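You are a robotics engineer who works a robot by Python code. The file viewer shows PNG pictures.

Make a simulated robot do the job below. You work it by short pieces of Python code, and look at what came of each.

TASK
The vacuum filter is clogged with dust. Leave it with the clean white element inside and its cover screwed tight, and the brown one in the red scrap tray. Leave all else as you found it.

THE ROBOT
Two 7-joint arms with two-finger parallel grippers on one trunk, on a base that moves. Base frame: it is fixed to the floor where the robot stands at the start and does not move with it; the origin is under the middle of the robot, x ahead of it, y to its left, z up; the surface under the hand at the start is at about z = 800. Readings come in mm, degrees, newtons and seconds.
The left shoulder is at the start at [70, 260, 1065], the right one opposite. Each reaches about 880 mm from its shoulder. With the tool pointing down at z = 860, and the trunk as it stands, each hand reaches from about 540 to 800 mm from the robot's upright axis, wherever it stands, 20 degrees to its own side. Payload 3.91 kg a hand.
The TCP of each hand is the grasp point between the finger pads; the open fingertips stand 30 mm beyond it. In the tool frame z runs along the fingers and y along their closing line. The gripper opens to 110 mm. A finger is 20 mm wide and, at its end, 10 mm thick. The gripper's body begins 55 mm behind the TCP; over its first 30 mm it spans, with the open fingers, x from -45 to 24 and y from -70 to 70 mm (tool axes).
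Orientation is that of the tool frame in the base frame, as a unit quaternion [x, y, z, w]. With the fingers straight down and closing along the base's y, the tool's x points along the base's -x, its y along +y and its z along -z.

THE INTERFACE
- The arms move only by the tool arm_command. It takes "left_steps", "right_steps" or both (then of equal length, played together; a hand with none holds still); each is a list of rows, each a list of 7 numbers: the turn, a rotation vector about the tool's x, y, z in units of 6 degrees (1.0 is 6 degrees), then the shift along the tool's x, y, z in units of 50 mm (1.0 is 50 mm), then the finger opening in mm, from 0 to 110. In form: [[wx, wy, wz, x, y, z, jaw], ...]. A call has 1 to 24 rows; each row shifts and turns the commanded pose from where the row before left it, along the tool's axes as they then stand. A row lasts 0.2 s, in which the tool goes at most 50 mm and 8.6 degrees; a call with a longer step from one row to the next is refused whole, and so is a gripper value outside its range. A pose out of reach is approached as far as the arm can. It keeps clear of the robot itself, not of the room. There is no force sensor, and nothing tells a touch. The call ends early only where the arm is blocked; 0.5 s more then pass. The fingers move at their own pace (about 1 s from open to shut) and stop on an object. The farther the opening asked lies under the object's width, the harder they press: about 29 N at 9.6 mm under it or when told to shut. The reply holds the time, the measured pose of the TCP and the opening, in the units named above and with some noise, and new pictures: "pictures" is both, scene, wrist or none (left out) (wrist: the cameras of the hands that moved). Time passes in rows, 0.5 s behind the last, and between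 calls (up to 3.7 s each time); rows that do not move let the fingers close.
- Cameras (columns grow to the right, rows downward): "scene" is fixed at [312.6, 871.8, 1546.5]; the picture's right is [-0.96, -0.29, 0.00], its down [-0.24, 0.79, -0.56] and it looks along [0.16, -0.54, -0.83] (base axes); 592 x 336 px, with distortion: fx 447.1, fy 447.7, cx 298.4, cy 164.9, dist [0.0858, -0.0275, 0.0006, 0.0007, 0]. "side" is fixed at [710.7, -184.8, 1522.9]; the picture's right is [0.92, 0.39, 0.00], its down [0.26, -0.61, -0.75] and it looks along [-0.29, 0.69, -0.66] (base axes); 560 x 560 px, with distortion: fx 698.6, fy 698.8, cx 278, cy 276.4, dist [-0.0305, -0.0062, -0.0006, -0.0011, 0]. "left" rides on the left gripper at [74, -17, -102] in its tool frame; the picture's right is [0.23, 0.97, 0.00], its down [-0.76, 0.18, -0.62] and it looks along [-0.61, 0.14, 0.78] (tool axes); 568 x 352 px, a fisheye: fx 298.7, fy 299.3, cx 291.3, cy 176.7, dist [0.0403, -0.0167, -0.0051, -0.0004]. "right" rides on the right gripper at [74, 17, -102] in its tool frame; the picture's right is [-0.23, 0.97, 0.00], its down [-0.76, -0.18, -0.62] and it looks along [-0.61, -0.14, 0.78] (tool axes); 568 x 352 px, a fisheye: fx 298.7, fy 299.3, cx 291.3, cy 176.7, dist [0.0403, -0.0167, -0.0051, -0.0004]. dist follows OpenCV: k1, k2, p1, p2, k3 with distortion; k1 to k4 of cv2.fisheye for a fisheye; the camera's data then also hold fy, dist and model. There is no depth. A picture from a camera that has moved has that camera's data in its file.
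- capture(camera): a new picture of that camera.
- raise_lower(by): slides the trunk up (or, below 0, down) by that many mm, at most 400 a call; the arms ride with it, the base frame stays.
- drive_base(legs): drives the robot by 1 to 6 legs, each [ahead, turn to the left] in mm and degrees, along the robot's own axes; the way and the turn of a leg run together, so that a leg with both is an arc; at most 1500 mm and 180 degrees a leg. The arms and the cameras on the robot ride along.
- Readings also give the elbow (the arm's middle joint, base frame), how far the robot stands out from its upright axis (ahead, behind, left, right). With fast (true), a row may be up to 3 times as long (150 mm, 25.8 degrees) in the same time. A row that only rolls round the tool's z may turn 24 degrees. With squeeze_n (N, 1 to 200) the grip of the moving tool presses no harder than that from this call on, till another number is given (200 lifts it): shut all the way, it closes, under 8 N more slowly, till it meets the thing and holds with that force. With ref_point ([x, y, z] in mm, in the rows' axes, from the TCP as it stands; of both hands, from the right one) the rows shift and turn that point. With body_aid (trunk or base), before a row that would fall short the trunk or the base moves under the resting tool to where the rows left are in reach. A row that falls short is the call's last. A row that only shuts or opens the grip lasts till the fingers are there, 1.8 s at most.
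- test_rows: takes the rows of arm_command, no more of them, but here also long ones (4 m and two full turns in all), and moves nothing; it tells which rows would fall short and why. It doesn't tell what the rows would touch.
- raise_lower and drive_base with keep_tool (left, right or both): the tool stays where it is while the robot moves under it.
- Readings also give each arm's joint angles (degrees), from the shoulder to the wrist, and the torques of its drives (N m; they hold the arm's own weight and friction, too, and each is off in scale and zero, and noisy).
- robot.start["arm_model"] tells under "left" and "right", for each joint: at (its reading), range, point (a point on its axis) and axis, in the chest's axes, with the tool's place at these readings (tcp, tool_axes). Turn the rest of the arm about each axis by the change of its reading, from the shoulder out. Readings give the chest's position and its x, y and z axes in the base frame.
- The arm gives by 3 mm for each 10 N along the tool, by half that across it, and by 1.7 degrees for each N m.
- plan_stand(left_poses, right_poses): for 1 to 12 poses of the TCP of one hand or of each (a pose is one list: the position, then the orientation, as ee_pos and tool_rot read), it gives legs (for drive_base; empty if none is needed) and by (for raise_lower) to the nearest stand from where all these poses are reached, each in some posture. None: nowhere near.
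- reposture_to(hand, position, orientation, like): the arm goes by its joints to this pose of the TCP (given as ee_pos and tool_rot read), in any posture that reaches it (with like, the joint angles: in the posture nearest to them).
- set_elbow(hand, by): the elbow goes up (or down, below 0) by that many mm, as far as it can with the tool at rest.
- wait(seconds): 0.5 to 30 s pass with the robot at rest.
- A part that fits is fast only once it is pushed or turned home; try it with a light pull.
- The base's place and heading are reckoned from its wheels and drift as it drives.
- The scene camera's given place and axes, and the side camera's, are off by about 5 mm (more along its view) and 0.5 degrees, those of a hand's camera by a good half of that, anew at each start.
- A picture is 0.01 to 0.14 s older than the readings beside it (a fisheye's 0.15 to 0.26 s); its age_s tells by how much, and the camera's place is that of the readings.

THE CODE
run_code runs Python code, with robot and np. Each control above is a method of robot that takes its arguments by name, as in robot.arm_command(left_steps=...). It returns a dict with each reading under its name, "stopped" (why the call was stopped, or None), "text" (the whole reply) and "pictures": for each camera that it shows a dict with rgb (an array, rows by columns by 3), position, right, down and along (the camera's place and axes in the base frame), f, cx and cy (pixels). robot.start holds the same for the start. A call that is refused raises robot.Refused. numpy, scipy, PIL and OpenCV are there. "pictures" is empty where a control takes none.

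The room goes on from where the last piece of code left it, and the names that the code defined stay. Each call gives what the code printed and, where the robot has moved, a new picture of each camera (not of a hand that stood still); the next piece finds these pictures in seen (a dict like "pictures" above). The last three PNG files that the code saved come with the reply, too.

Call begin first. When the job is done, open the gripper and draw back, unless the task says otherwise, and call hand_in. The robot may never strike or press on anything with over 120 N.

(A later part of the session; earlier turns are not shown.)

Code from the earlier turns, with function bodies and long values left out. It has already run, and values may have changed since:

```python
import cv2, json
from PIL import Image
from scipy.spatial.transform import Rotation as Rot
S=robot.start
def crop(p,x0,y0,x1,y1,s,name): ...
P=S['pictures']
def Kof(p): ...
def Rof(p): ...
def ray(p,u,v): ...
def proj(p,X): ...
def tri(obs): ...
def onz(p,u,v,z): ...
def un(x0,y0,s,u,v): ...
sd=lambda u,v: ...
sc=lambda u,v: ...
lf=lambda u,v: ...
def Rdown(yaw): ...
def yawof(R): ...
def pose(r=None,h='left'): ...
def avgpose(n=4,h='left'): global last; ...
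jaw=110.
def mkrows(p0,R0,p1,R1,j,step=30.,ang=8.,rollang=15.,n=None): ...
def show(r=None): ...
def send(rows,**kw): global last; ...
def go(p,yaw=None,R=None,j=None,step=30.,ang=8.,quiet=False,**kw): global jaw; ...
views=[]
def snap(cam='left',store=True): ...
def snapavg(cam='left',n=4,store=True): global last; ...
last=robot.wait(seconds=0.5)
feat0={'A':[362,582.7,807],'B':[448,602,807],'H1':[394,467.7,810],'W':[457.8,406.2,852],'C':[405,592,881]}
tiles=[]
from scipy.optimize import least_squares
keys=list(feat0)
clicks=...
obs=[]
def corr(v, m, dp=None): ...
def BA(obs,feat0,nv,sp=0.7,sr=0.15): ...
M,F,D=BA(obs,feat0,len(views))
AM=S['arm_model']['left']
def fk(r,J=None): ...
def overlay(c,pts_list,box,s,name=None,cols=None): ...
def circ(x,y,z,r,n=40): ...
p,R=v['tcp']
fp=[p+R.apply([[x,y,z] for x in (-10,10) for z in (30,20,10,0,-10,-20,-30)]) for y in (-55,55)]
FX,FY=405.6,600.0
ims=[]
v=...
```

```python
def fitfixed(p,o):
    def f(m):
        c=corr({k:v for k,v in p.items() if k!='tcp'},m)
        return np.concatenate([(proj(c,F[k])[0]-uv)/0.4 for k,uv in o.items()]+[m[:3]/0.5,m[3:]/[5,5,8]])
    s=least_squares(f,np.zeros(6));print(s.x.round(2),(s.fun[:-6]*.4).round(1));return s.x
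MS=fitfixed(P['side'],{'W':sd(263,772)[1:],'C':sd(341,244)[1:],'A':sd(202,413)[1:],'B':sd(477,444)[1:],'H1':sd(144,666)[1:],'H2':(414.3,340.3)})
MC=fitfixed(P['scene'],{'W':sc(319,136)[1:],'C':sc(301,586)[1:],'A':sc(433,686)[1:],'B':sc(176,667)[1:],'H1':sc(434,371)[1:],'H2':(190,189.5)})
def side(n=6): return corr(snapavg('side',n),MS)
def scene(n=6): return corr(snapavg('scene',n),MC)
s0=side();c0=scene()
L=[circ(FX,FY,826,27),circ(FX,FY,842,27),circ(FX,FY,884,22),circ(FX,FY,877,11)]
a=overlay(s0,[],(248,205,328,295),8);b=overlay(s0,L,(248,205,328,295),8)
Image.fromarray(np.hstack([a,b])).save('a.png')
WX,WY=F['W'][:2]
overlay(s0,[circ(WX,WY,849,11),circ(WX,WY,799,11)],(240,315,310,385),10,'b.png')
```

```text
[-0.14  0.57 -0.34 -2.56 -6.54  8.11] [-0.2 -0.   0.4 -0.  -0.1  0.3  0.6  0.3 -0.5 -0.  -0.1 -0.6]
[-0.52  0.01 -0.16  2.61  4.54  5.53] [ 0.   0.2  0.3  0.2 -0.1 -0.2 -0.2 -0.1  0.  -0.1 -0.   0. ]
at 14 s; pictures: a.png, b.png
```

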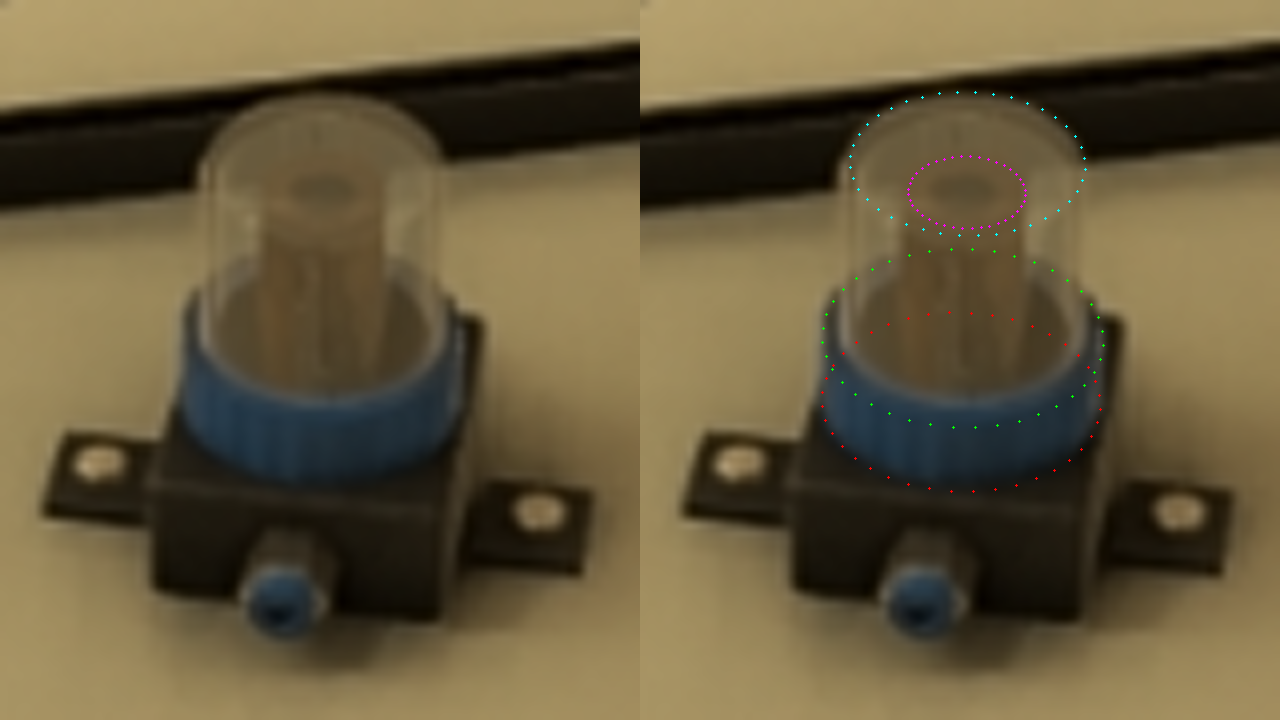

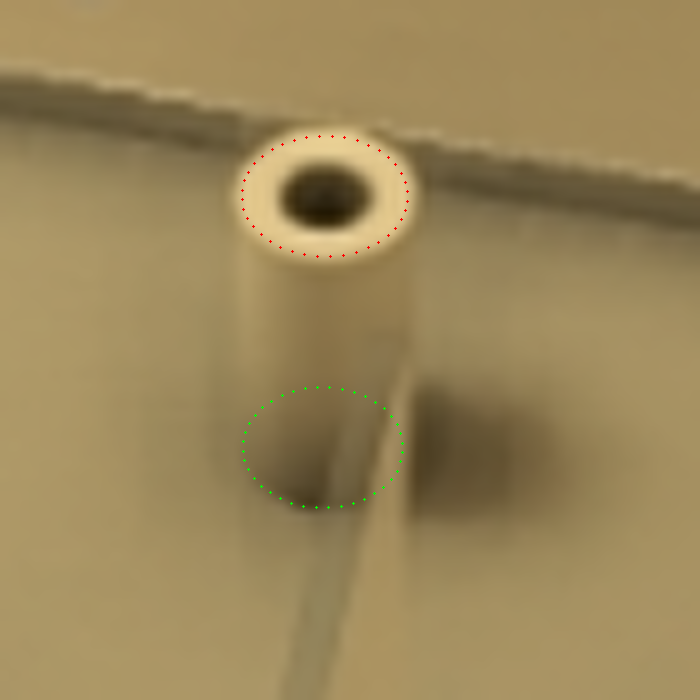

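```python
CP=np.array([405.4,591.7,969.7])
# tilt: z axis has (x,y) comps (-0.02,-0.17) deg
CR=Rot.from_rotvec([-0.17,0.02,0],degrees=True)*Rdown(-240)
print(np.degrees(CR.as_matrix()[:2,2]))
CY=-240.
def go(p=None,yaw=None,R=None,j=None,step=30.,ang=8.,hold=1,quiet=False,n=None,**kw):
    global jaw,CP,CR,CY
    p=CP.copy() if p is None else np.array(p,float)
    if j is not None: jaw=float(j)
    if R is None and yaw is not None and abs(yaw-CY)>150:
        mid=(yaw+CY)/2;go((CP+p)/2,mid,step=step,ang=ang,hold=0,quiet=True,**kw)
    if R is None: R=CR if yaw is None else Rdown(yaw)
    rows=mkrows(CP,CR,p,R,jaw,step,ang,n=n)+[[0,0,0,0,0,0,jaw]]*hold
    send(rows,**kw)
    CP=p;CR=R
    if yaw is not None: CY=yaw
    if not quiet: show();print('   err',(pose()[0]-CP).round(1),'fk err',(fk(last)[0]-CP).round(1))
    return last
go([FX,FY,970],-270,j=80)
go([FX,FY,920],step=20)
v=corr(snapavg(),M)
overlay(v,[circ(FX,FY,828,27),circ(FX,FY,883,23)],(130,20,450,240),4,'a.png')
```

```text
[-0.01999997 -0.16999975]
t 15.6 p [405.4 600.1 970.9] yaw 90.0 tilt [-0.08 -0.24] w 80.3 J [-16.3, 137.4, -12.5, 98.6, -48.2, 39.8, -154.1] tq [10.84, 16.88, 4.85, -4.46, 0.24, 0.07, 0.2] stop None
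   err [-0.2  0.1  0.9] fk err [-0.2 -0.5  1.7]
t 16.7 p [406.  600.  920.3] yaw 90.0 tilt [-0.08 -0.24] w 80.3 J [-20.0, 133.5, -11.9, 100.9, -45.4, 33.3, -151.8] tq [12.27, 16.71, 4.56, -3.61, 0.1, 0.05, 0.19] stop None
   err [0.4 0.  0.3] fk err [-0.5 -0.9  2.1]
at 17 s; pictures: scene, left, side, a.png
```

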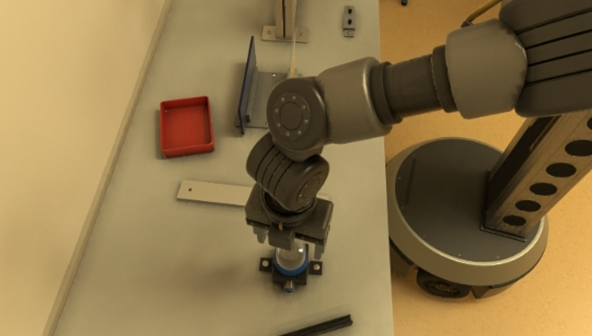

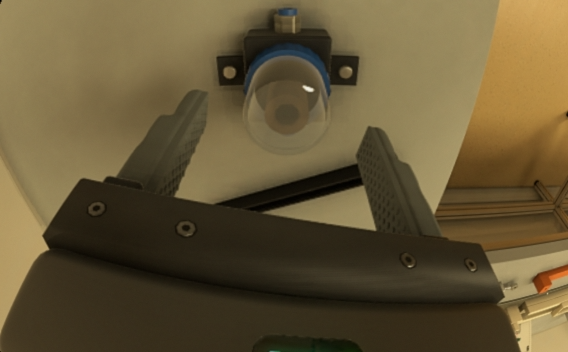

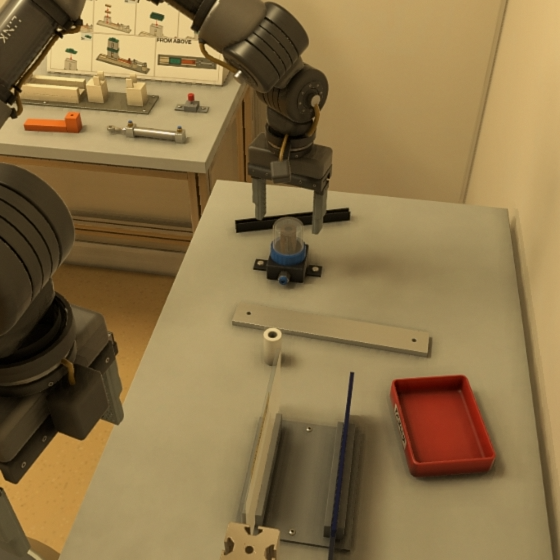

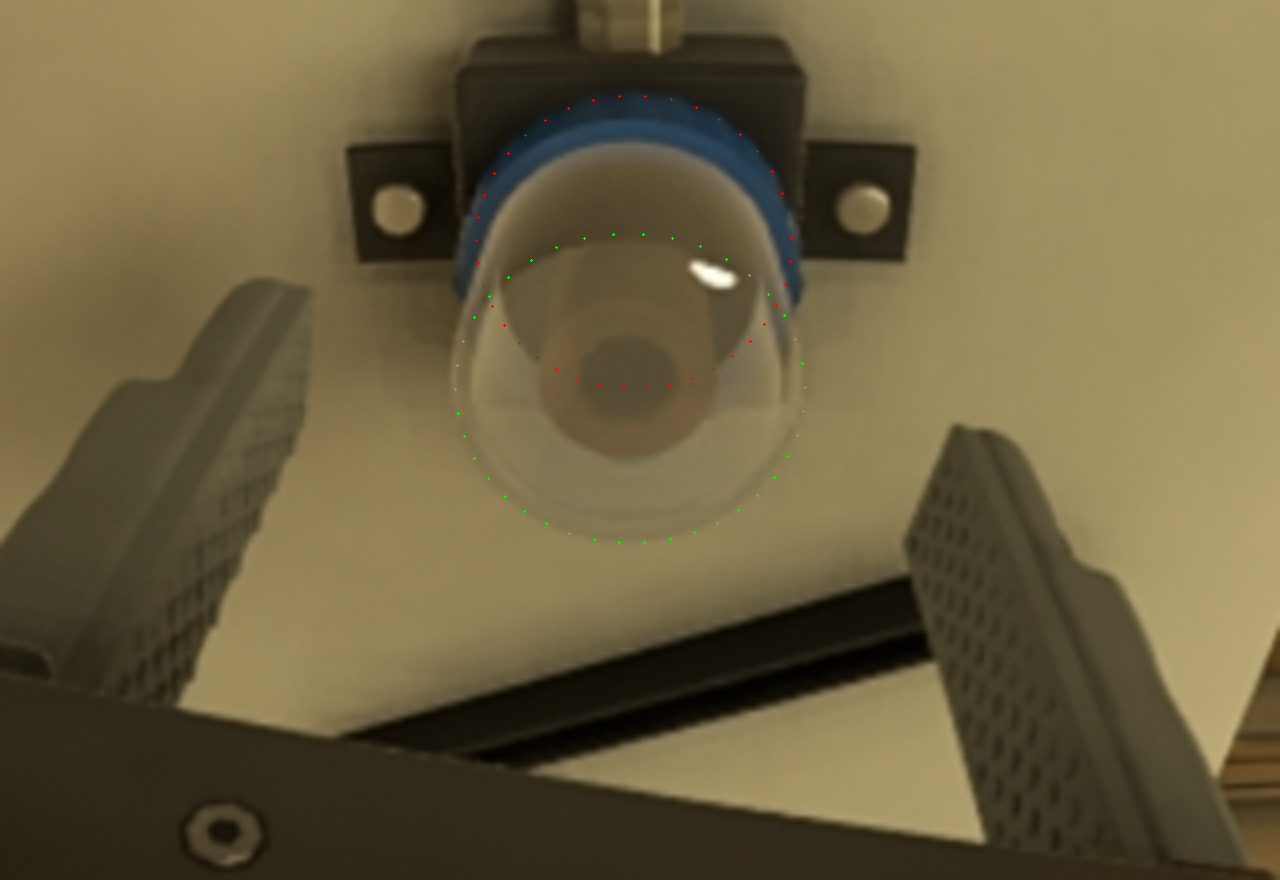

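```python
go([FX,FY,863],step=15,hold=2)
v=corr(snapavg(),M)
overlay(v,[circ(FX,FY,828,27),circ(FX,FY,847,27),circ(FX,FY,883,23)],(150,40,430,280),4,'a.png')
s1=side();overlay(s1,[],(238,185,338,295),8,'b.png')
```

```text
t 18.2 p [406.1 601.5 863.6] yaw 90.0 tilt [ 0.   -0.16] w 80.3 J [-26.4, 129.6, -10.5, 101.4, -42.0, 26.8, -150.4] tq [12.83, 15.82, 4.51, -3.05, 0.11, 0.03, 0.25] stop None
   err [0.5 1.5 0.6] fk err [0.2 0.4 3. ]
at 18 s; pictures: scene, left, side, a.png, b.png
```

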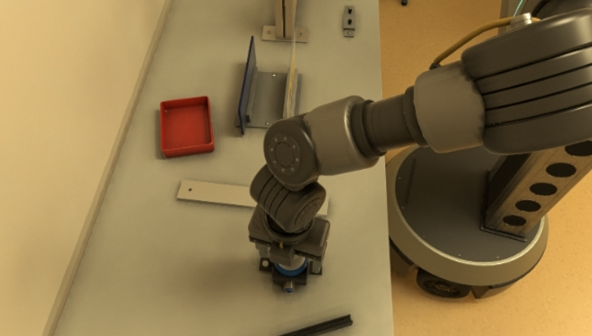

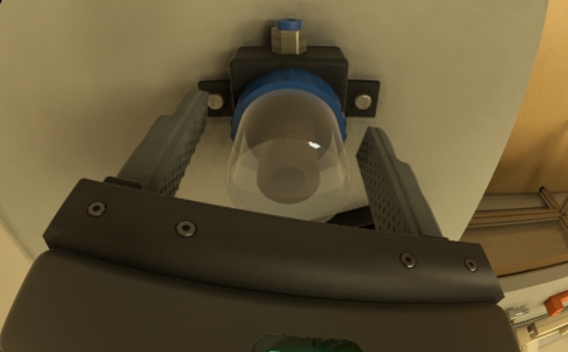

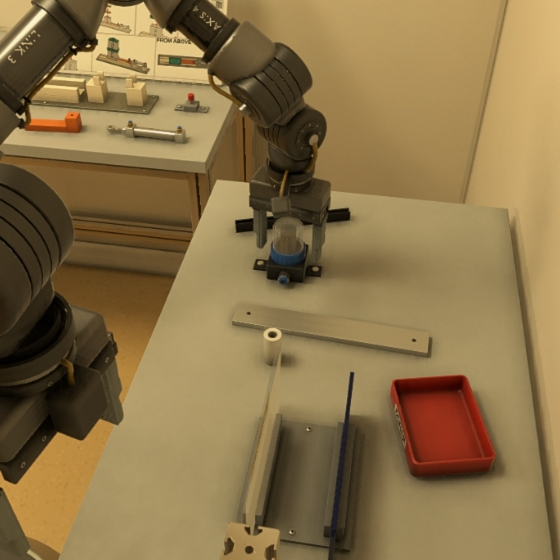

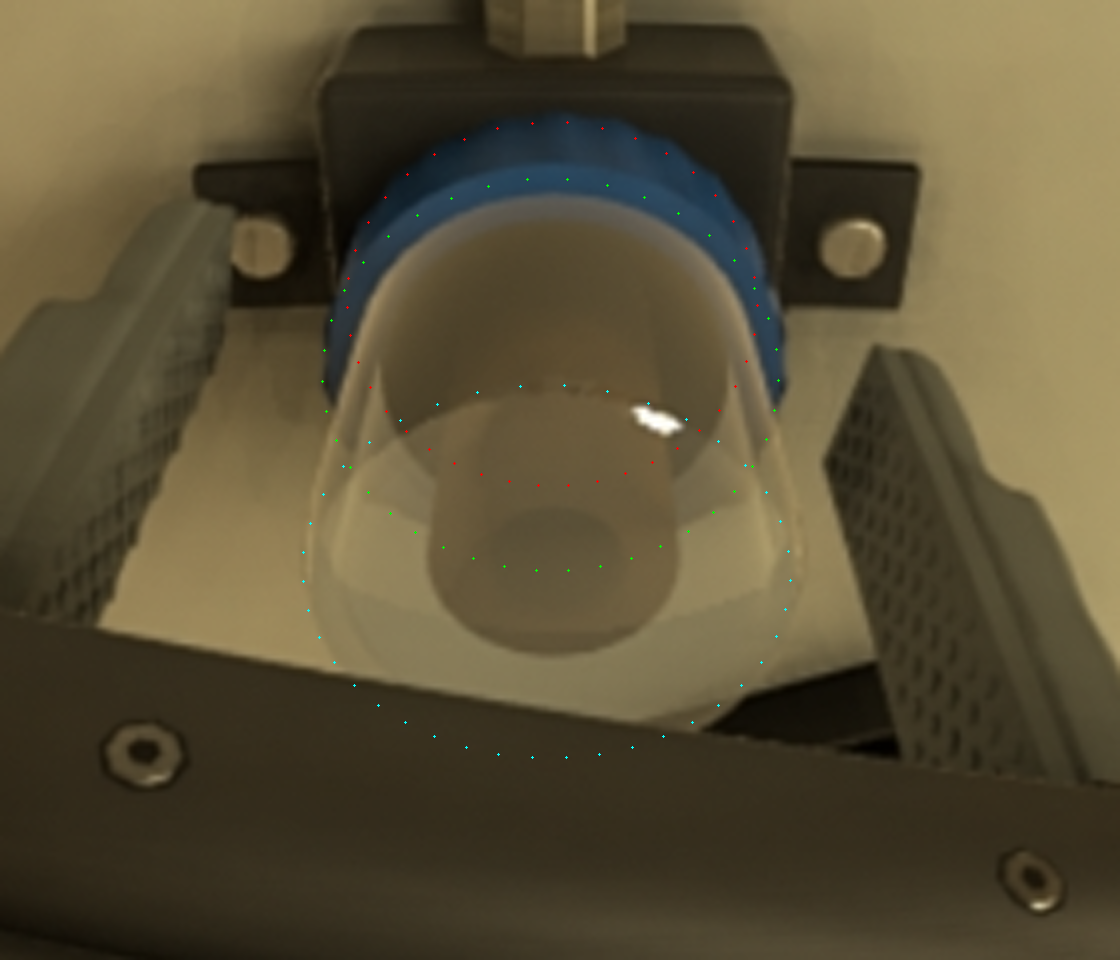

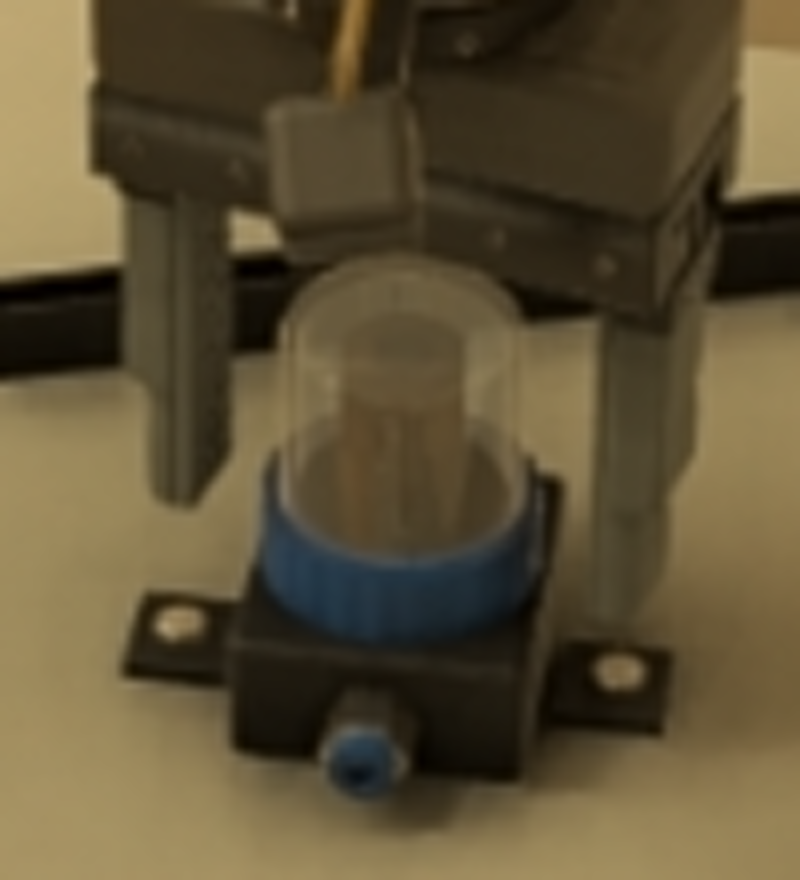

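```python
go([FX,FY,862.5],hold=0,quiet=True)
jaw=0.
send([[0,0,0,0,0,0,0.]]);send([[0,0,0,0,0,0,0.]]*2);show()
g0=snapavg(store=False)
ims=[g0['rgb'][40:240,170:410]]
for yw in (-262,-250,-230):
    go(yaw=yw,ang=4)
    ims.append(snapavg(store=False)['rgb'][40:240,170:410])
im=np.vstack([np.hstack(ims[:2]),np.hstack(ims[2:])]);crop(im,0,0,480,400,3,'a.png')
```

```text
t 20.2 p [405.5 600.9 863.2] yaw 90.2 tilt [-0.08 -0.08] w 52.3 J [-26.4, 129.6, -10.5, 101.4, -42.1, 26.8, -150.5] tq [12.95, 15.98, 5.06, -2.35, 0.65, 0.1, 0.25] stop None
t 21.0 p [405.3 600.9 863.2] yaw 97.4 tilt [-0.15 -0.17] w 52.3 J [-26.0, 128.5, -9.1, 101.3, -44.3, 26.4, -143.8] tq [11.36, 15.37, 5.5, -2.66, 0.48, 0.5, 0.47] stop None
   err [-0.3  0.9  0.7] fk err [-1.2  0.4  0.9]
t 22.0 p [405.  600.9 863.3] yaw 110.0 tilt [-0.23 -0.12] w 52.3 J [-25.9, 127.3, -7.7, 101.0, -46.3, 26.0, -132.3] tq [12.25, 15.91, 5.71, -3.06, 0.61, -0.09, 0.31] stop None
   err [-0.6  0.9  0.8] fk err [-0.7  0.6  1.2]
t 23.4 p [404.9 601.3 864.1] yaw 129.7 tilt [-0.2  -0.16] w 52.3 J [-25.7, 125.6, -5.3, 100.8, -49.6, 25.3, -113.5] tq [12.18, 16.5, 6.65, -3.19, 0.91, 0.21, 0.2] stop None
   err [-0.7  1.3  1.6] fk err [-1.4 -0.   1.1]
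at 23 s; pictures: scene, left, side, a.png
```

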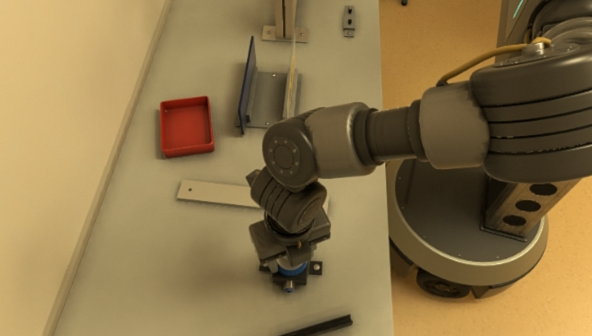

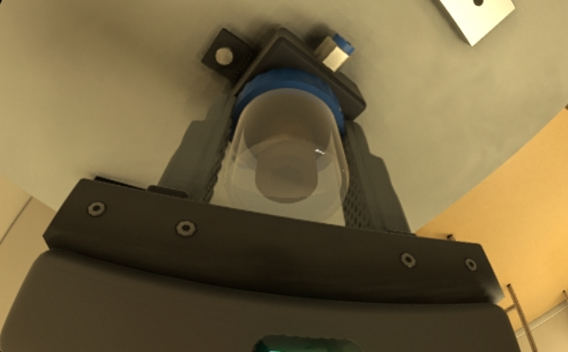

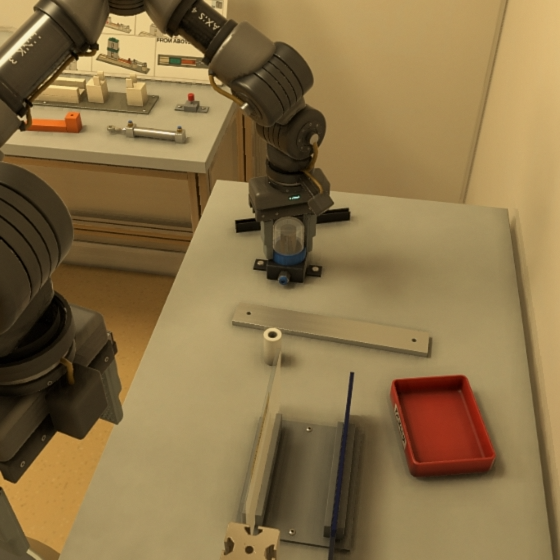

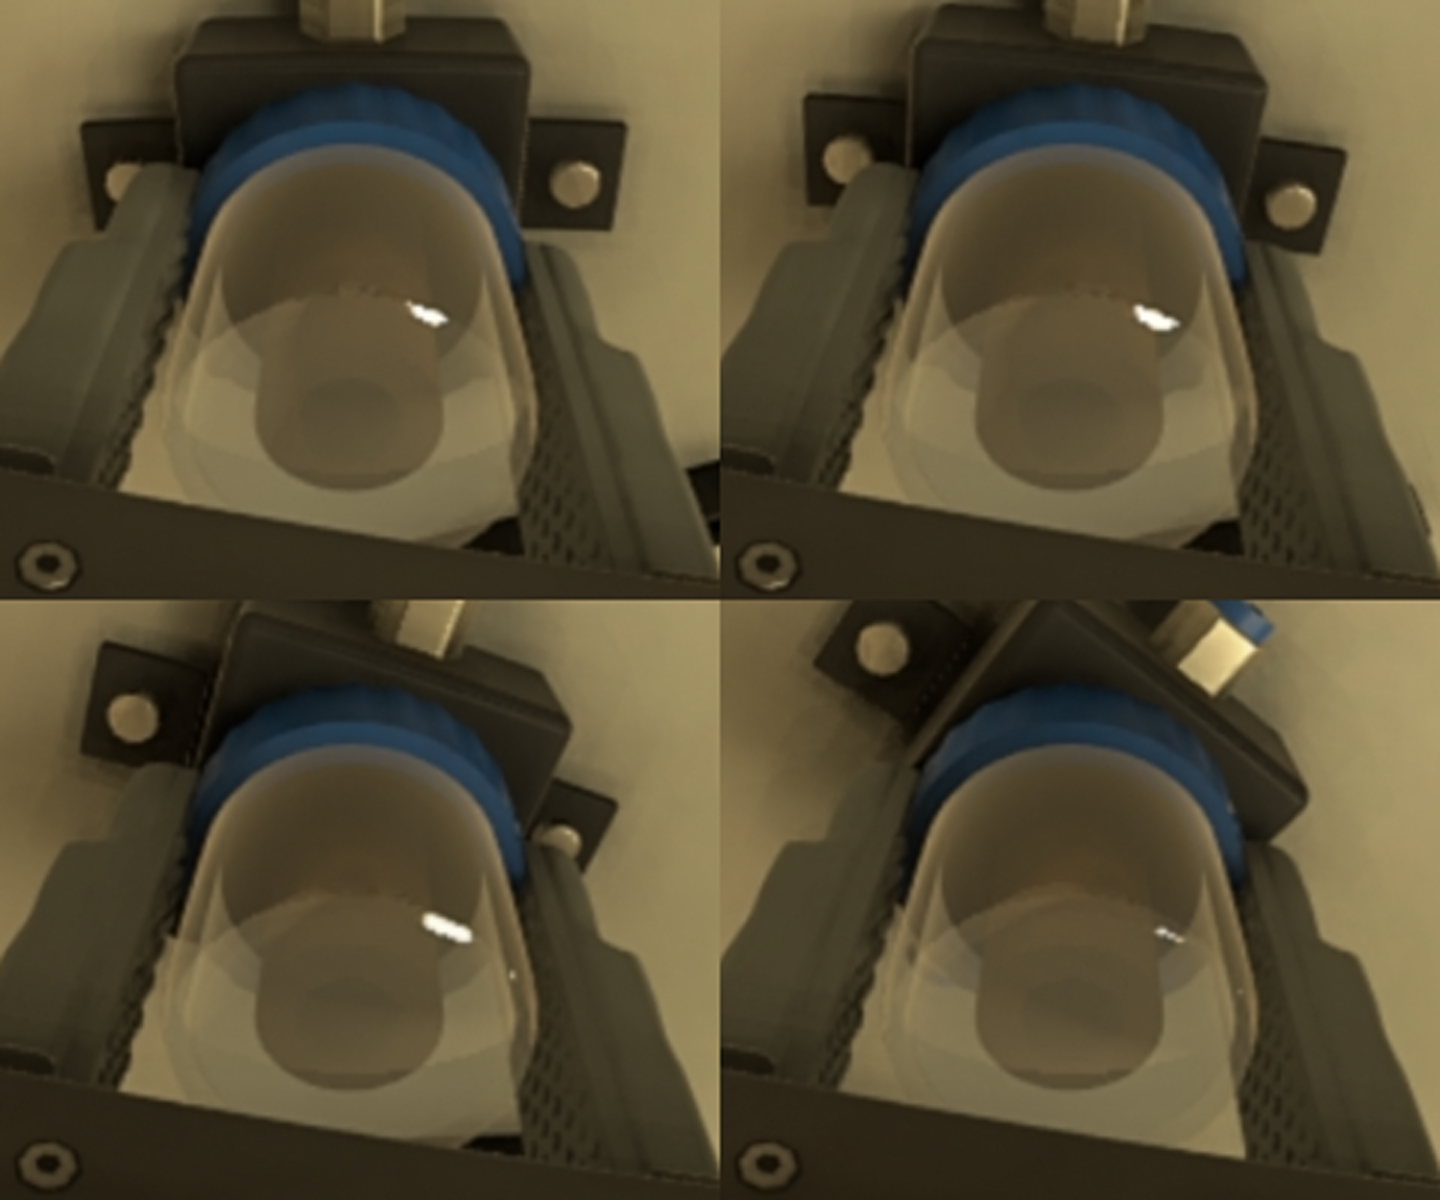

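```python
log=[]
for yw in range(-190,51,40):
    z=863.5+(yw+270)/360*3.0
    go([FX-0.3,FY+0.5,z],yaw=yw,ang=8)
    log.append((yw,pose()[0],last['left_joint torques'],last['left_joint angles']))
v=snapavg(store=False);crop(v,170,40,410,240,4,'a.png')
s1=side();overlay(s1,[],(238,185,338,295),8,'b.png')
```

```text
t 24.7 p [404.2 599.6 864.2] yaw 170.0 tilt [-0.26 -0.32] w 52.3 J [-25.5, 122.3, -0.7, 100.2, -55.7, 23.7, -75.2] tq [13.13, 18.83, 7.45, -4.36, 0.71, -0.69, 0.24] stop None
   err [-1.1 -0.9  0. ] fk err [-1.2 -0.9  0.3]
t 26.1 p [404.9 598.2 864.3] yaw -150.0 tilt [-0.13 -0.39] w 52.3 J [-25.7, 119.2, 3.8, 99.7, -61.0, 22.0, -36.8] tq [13.89, 18.47, 7.19, -4.94, 0.62, -1.54, 0.24] stop None
   err [-0.4 -2.3 -0.2] fk err [-1.4 -1.2 -0. ]
t 27.6 p [404.9 599.6 865.4] yaw -109.9 tilt [ 0.2  -0.28] w 52.3 J [-26.7, 115.8, 9.5, 99.1, -66.7, 19.9, 1.6] tq [12.68, 18.47, 7.02, -5.25, -0.25, -1.66, 0.24] stop None
   err [-0.4 -0.9  0.6] fk err [-0.9 -2.1 -0.9]
t 28.9 p [404.5 598.7 863.8] yaw -69.9 tilt [ 0.28 -0.2 ] w 52.3 J [-27.8, 114.0, 13.6, 98.8, -70.1, 18.4, 40.8] tq [12.79, 19.41, 7.23, -5.07, -0.44, -1.52, 0.26] stop None
   err [-0.8 -1.8 -1.4] fk err [ 0.7 -2.7  0.2]
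t 30.4 p [406.  598.6 865.4] yaw -29.8 tilt [0.25 0.05] w 52.3 J [-28.0, 114.1, 13.3, 98.7, -69.8, 18.2, 80.9] tq [13.31, 18.62, 5.84, -3.64, -1.14, -0.54, 0.2] stop None
   err [ 0.7 -1.9 -0.1] fk err [ 1.3 -1.3  1. ]
t 31.8 p [406.1 600.  866. ] yaw 10.0 tilt [0.22 0.13] w 52.3 J [-28.2, 114.2, 13.7, 98.6, -70.1, 18.2, 120.9] tq [12.14, 18.03, 6.8, -3.27, -0.71, -0.35, 0.17] stop None
   err [ 0.8 -0.5  0.2] fk err [ 1.9 -0.4  0.5]
t 33.3 p [407.2 600.4 864.6] yaw 49.9 tilt [0.16 0.2 ] w 52.3 J [-28.3, 114.2, 14.0, 98.5, -70.6, 18.2, 160.5] tq [13.02, 18.09, 7.29, -2.32, -0.5, -0.02, 0.22] stop None
   err [ 1.9 -0.1 -1.6] fk err [ 0.   0.2 -1. ]
at 33 s; pictures: scene, left, side, a.png, b.png
```

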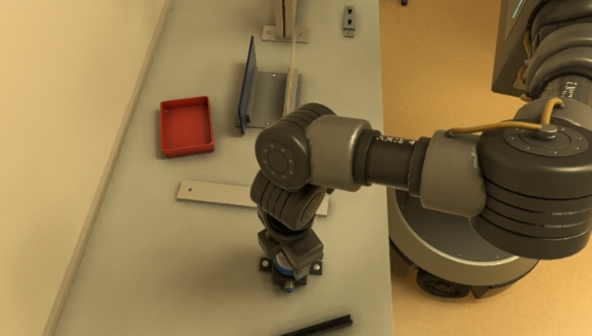

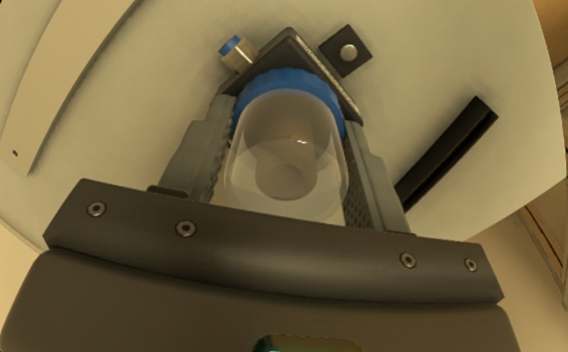

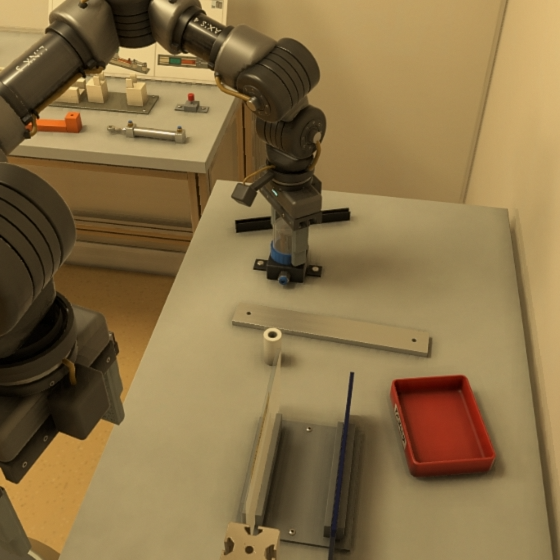

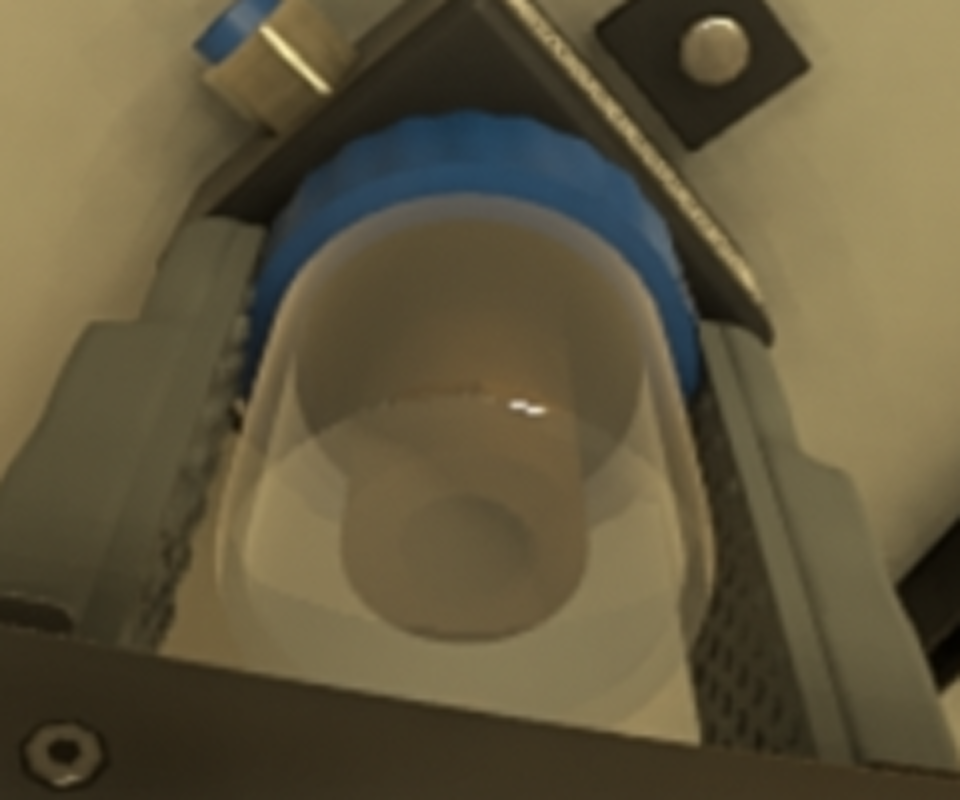

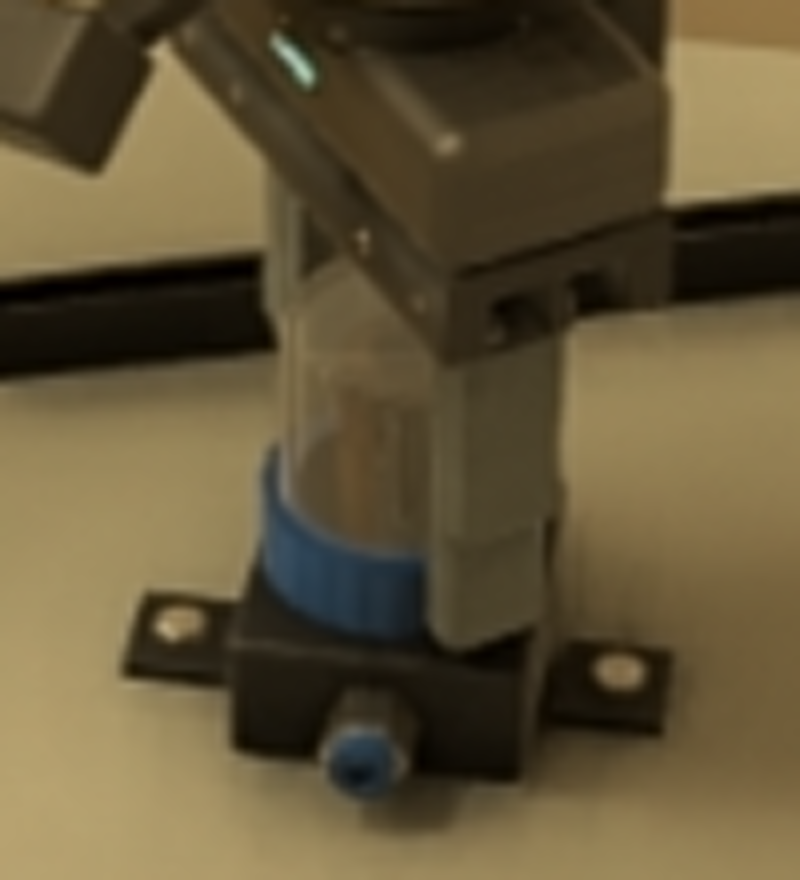

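```python
va=snapavg(store=False);sa=side()
go([405.8,600.0,CP[2]+3],hold=2)
vb=snapavg(store=False);sb=side()
im=np.hstack([va['rgb'][20:240,170:410],vb['rgb'][20:240,170:410]]);crop(im,0,0,480,220,3,'a.png')
Image.fromarray(np.hstack([overlay(s,[],(248,205,328,295),8) for s in (sa,sb)])).save('b.png')
```

```text
t 33.9 p [407.2 600.4 864.6] yaw 49.9 tilt [0.16 0.2 ] w 52.3 J [-28.0, 114.1, 13.9, 98.6, -70.7, 18.2, 160.5] tq [14.63, 20.71, 8.35, -3.58, -0.67, -0.05, 0.17] stop None
   err [ 1.4  0.4 -4.6] fk err [ 0.6  0.1 -3.3]
at 34 s; pictures: scene, side, a.png, b.png
```

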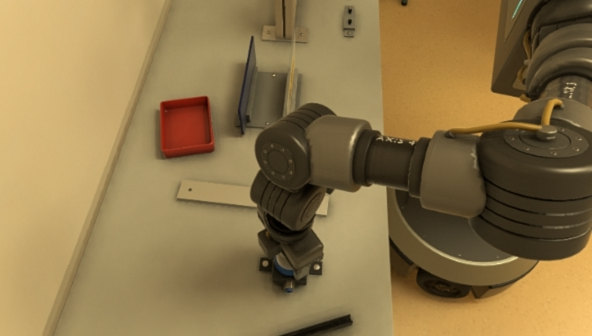

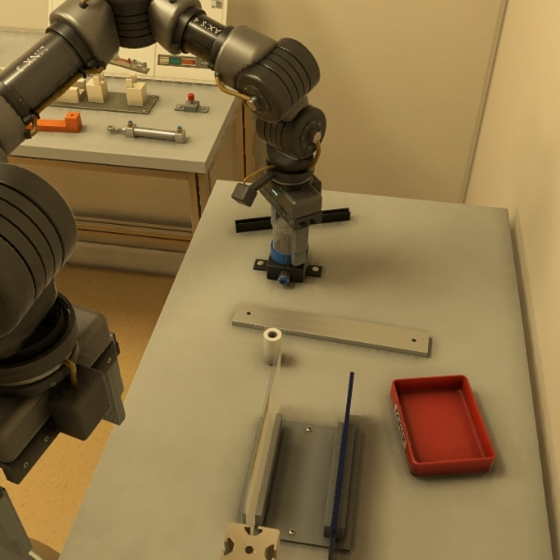

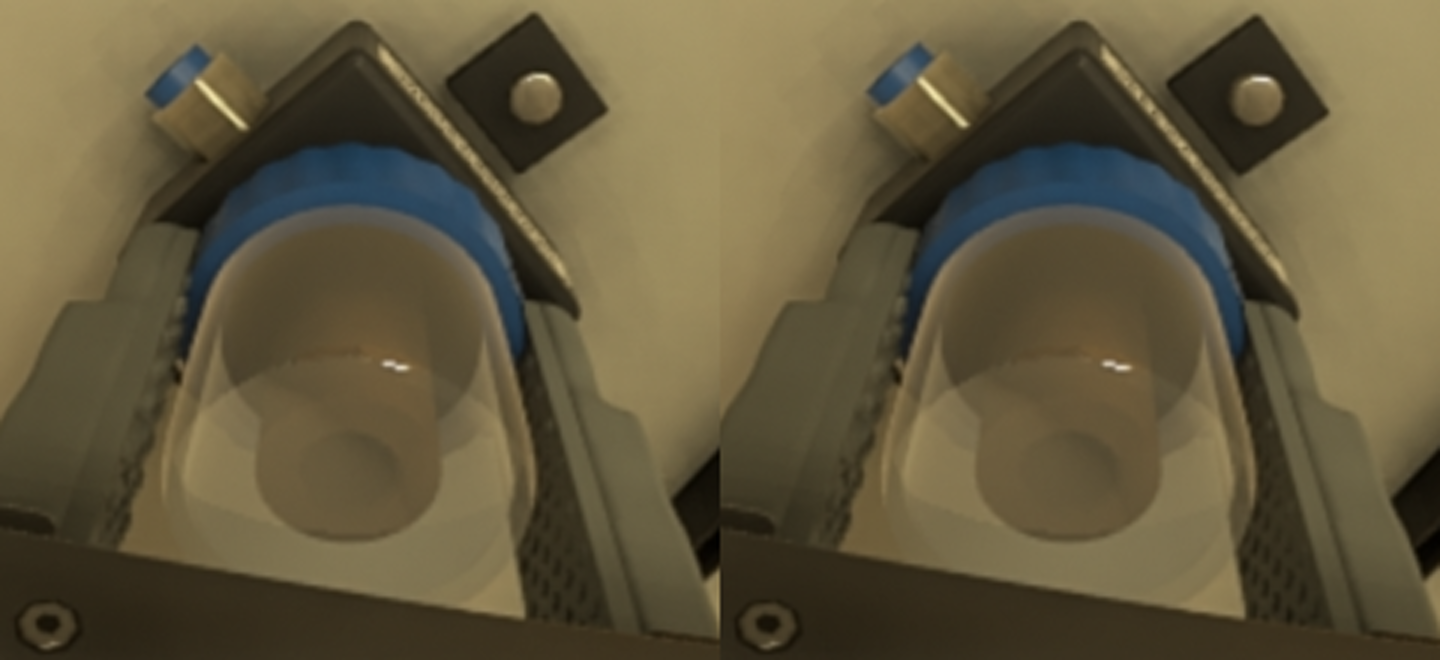

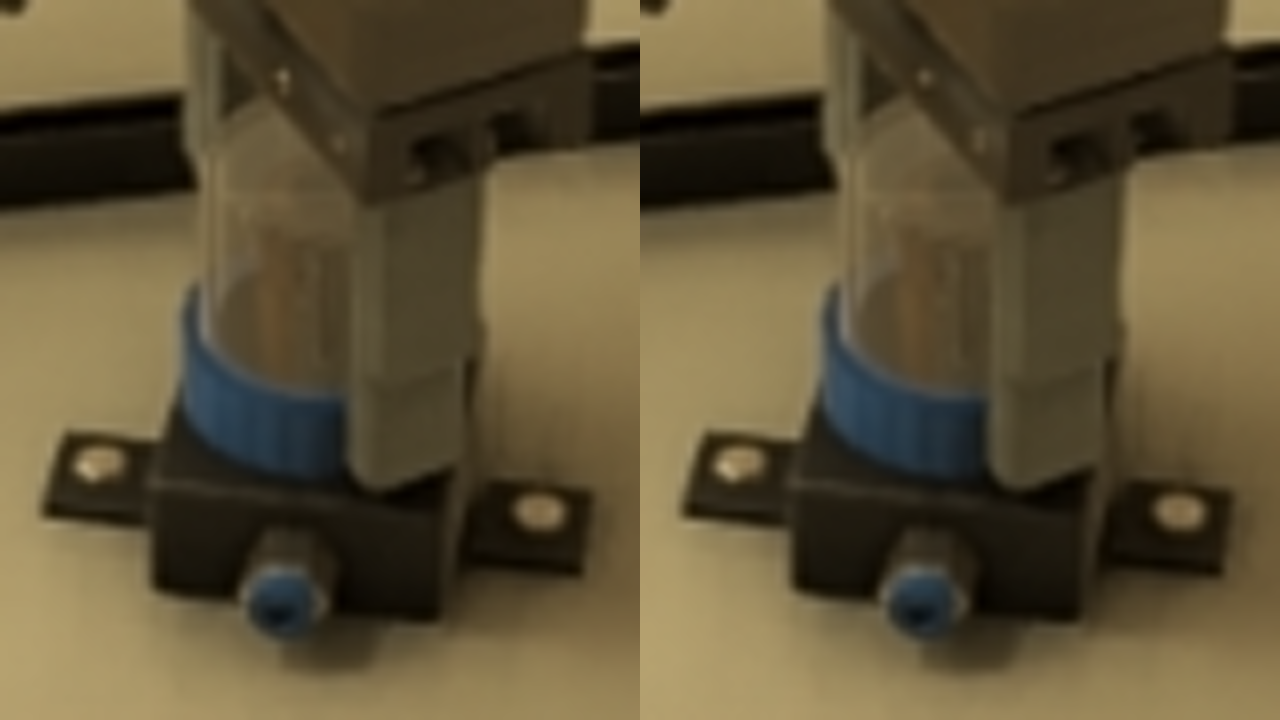

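```python
FX,FY=405.6,599.6
go([FX,FY,864.5],hold=1)
jaw=76.;send([[0,0,0,0,0,0,jaw]]);show()
def roll(yaw,dz=0,rate=15,hold=1,quiet=False):
    global CY,CR,CP
    d=yaw-CY;n=int(np.ceil(abs(d)/rate))
    send([[0,0,-d/n/6,0,0,-dz/n/50,jaw]]*n+[[0,0,0,0,0,0,jaw]]*hold)
    CP=CP+CR.apply([0,0,-dz]);CR=CR*Rot.from_euler('z',-d,degrees=True);CY=yaw
    if not quiet: show();print('   err',(pose()[0]-CP).round(1),'fk err',(fk(last)[0]-CP).round(1))
roll(-265,hold=2)
jaw=0.;send([[0,0,0,0,0,0,0.]]);send([[0,0,0,0,0,0,0.]]*2);show()
for yw in range(-225,-24,40):
    z=866+(yw+265)/360*2.0
    go([FX,FY,z],yaw=yw,ang=8)
v=snapavg(store=False);crop(v,170,40,410,240,4,'a.png')
s1=side();overlay(s1,[],(238,185,338,295),8,'b.png')
```

```text
t 34.4 p [407.2 600.4 864.6] yaw 49.9 tilt [0.16 0.2 ] w 52.3 J [-28.4, 114.2, 14.1, 98.4, -70.5, 18.2, 160.5] tq [11.39, 18.01, 7.11, -1.58, -0.23, 0.67, 0.2] stop None
   err [1.6 0.8 0.1] fk err [ 1.1 -0.4  2.4]
t 35.5 p [404.9 600.  866. ] yaw 49.9 tilt [0.16 0.2 ] w 76.2 J [-28.1, 114.1, 14.0, 98.7, -70.7, 18.2, 160.7] tq [12.01, 18.09, 6.82, -2.34, 0.07, 0.07, 0.18] stop None
t 40.2 p [406.1 599.6 864.8] yaw 94.8 tilt [ 0. -0.] w 76.2 J [-28.0, 136.0, -18.3, 102.7, -29.7, 28.5, -141.0] tq [12.84, 15.09, 3.3, -3.55, 0.14, -0.01, 0.24] stop None
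   err [0.5 0.  0.3] fk err [ 1.6 -0.3  1.8]
t 41.7 p [405.3 599.8 865.1] yaw 94.9 tilt [-0.08 -0.08] w 53.8 J [-27.9, 136.0, -18.4, 102.7, -29.8, 28.7, -141.1] tq [12.78, 15.5, 2.67, -3.94, 0.16, -0.07, 0.19] stop None
t 43.1 p [405.1 599.7 865.4] yaw 135.1 tilt [-0.21  0.09] w 53.8 J [-26.4, 132.1, -13.6, 102.2, -37.7, 27.5, -103.8] tq [13.73, 16.81, 4.31, -4.62, 0.03, -0.4, 0.26] stop None
   err [-0.5  0.1 -0.8] fk err [0.5 0.2 1.3]
t 44.6 p [404.9 599.4 865.6] yaw 175.4 tilt [-0.   -0.11] w 53.8 J [-25.7, 128.2, -8.6, 101.5, -45.1, 26.2, -66.0] tq [13.73, 17.48, 5.69, -5.38, 0.51, -0.61, 0.27] stop None
   err [-0.7 -0.2 -0.8] fk err [ 0.3 -0.4  1.3]
t 46.0 p [405.7 599.4 867. ] yaw -145.0 tilt [-0.07 -0.14] w 53.8 J [-25.3, 124.6, -3.7, 100.8, -51.9, 24.7, -28.6] tq [14.11, 18.11, 6.47, -4.74, 0.64, -0.56, 0.25] stop None
   err [ 0.1 -0.2  0.3] fk err [ 0.5 -0.5  1.6]
t 47.3 p [406.  599.2 867.2] yaw -104.5 tilt [ 0.07 -0.09] w 53.8 J [-25.6, 121.3, 1.3, 100.1, -58.0, 23.0, 9.8] tq [12.75, 17.89, 6.54, -3.81, 0.54, -0.89, 0.15] stop None
   err [ 0.4 -0.4  0.3] fk err [ 0.3 -0.7  1.3]
t 48.8 p [406.2 599.2 867.5] yaw -65.1 tilt [ 0.19 -0.12] w 53.8 J [-25.9, 118.2, 5.9, 99.5, -63.2, 21.3, 47.6] tq [11.49, 17.75, 5.94, -2.68, 0.04, -0.21, 0.27] stop None
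   err [ 0.6 -0.4  0.4] fk err [ 0.9 -0.8  1.5]
t 50.2 p [405.9 599.8 867.6] yaw -25.1 tilt [ 0.11 -0.02] w 53.8 J [-27.0, 115.8, 10.4, 98.9, -67.5, 19.7, 86.4] tq [11.41, 16.99, 6.63, -2.43, 0.08, -0.22, 0.21] stop None
   err [0.3 0.2 0.3] fk err [ 1.1 -0.5  1.1]
at 50 s; pictures: scene, left, side, a.png, b.png
```

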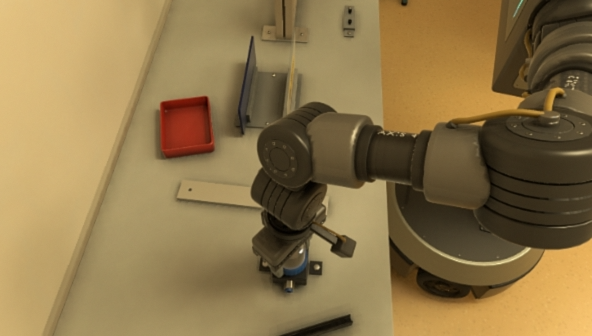

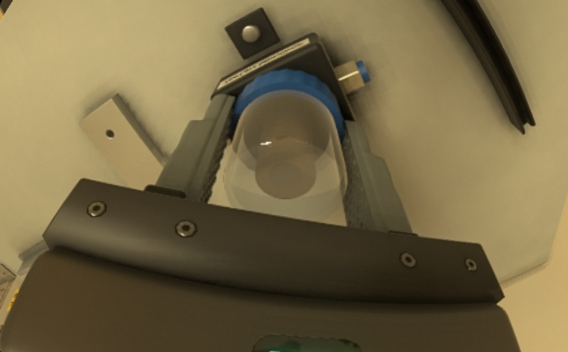

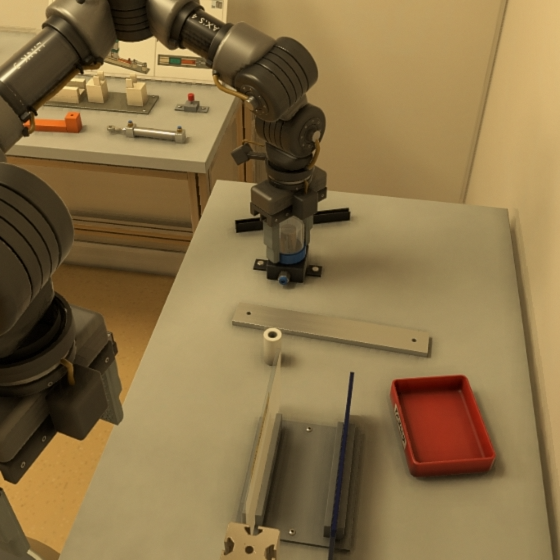

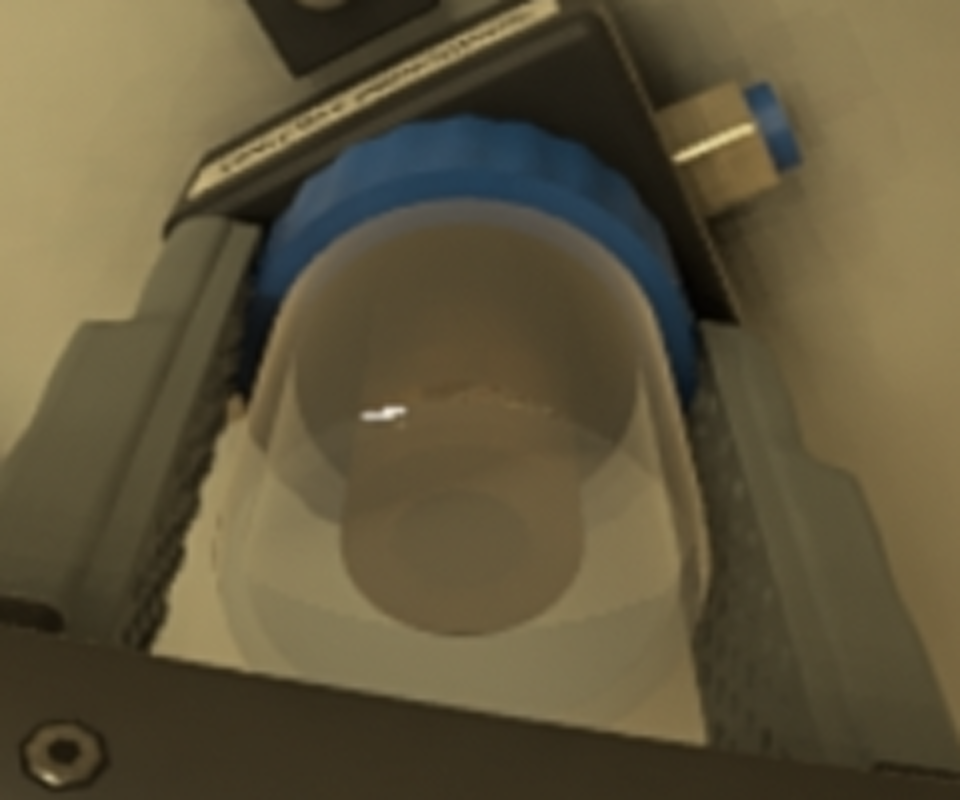

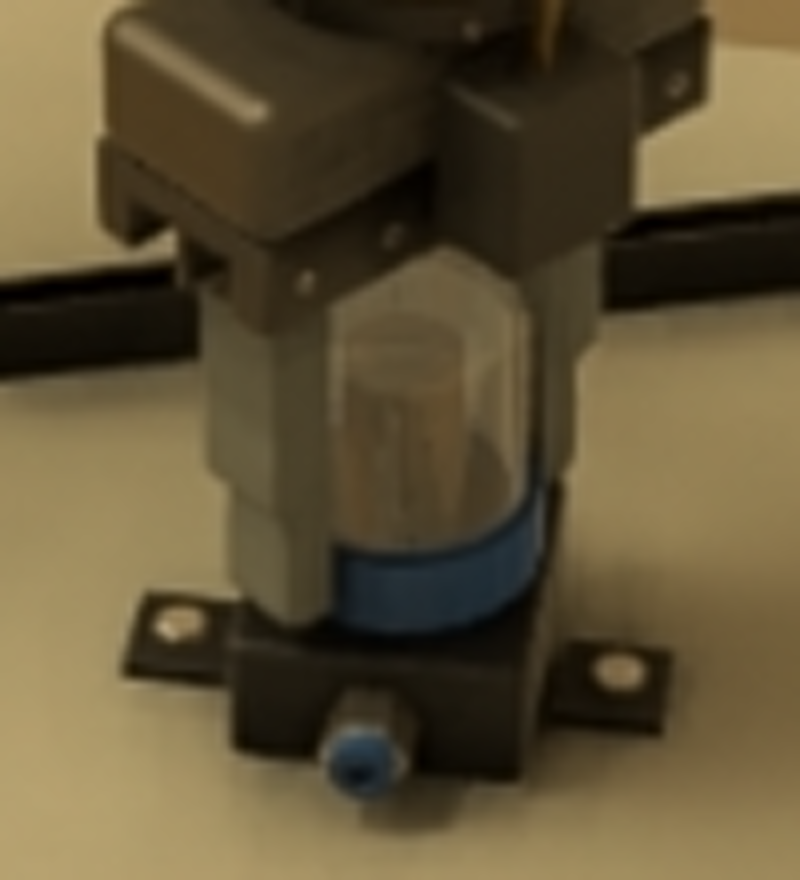

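```python
va=snapavg(store=False);sa=side()
go([FX,FY,CP[2]+4],hold=2)
vb=snapavg(store=False);sb=side()
im=np.hstack([va['rgb'][0:240,170:410],vb['rgb'][0:240,170:410]]);crop(im,0,0,480,240,3,'a.png')
Image.fromarray(np.hstack([overlay(s,[],(248,205,328,295),8) for s in (sa,sb)])).save('b.png')
```

```text
t 50.9 p [405.9 599.8 867.6] yaw -25.1 tilt [ 0.11 -0.02] w 53.8 J [-26.7, 115.8, 10.3, 99.1, -67.7, 19.6, 86.5] tq [13.93, 20.16, 8.28, -3.94, -0.12, -0.33, 0.13] stop None
   err [ 0.3  0.2 -3.7] fk err [ 0.  -0.1 -2.7]
at 51 s; pictures: scene, side, a.png, b.png
```

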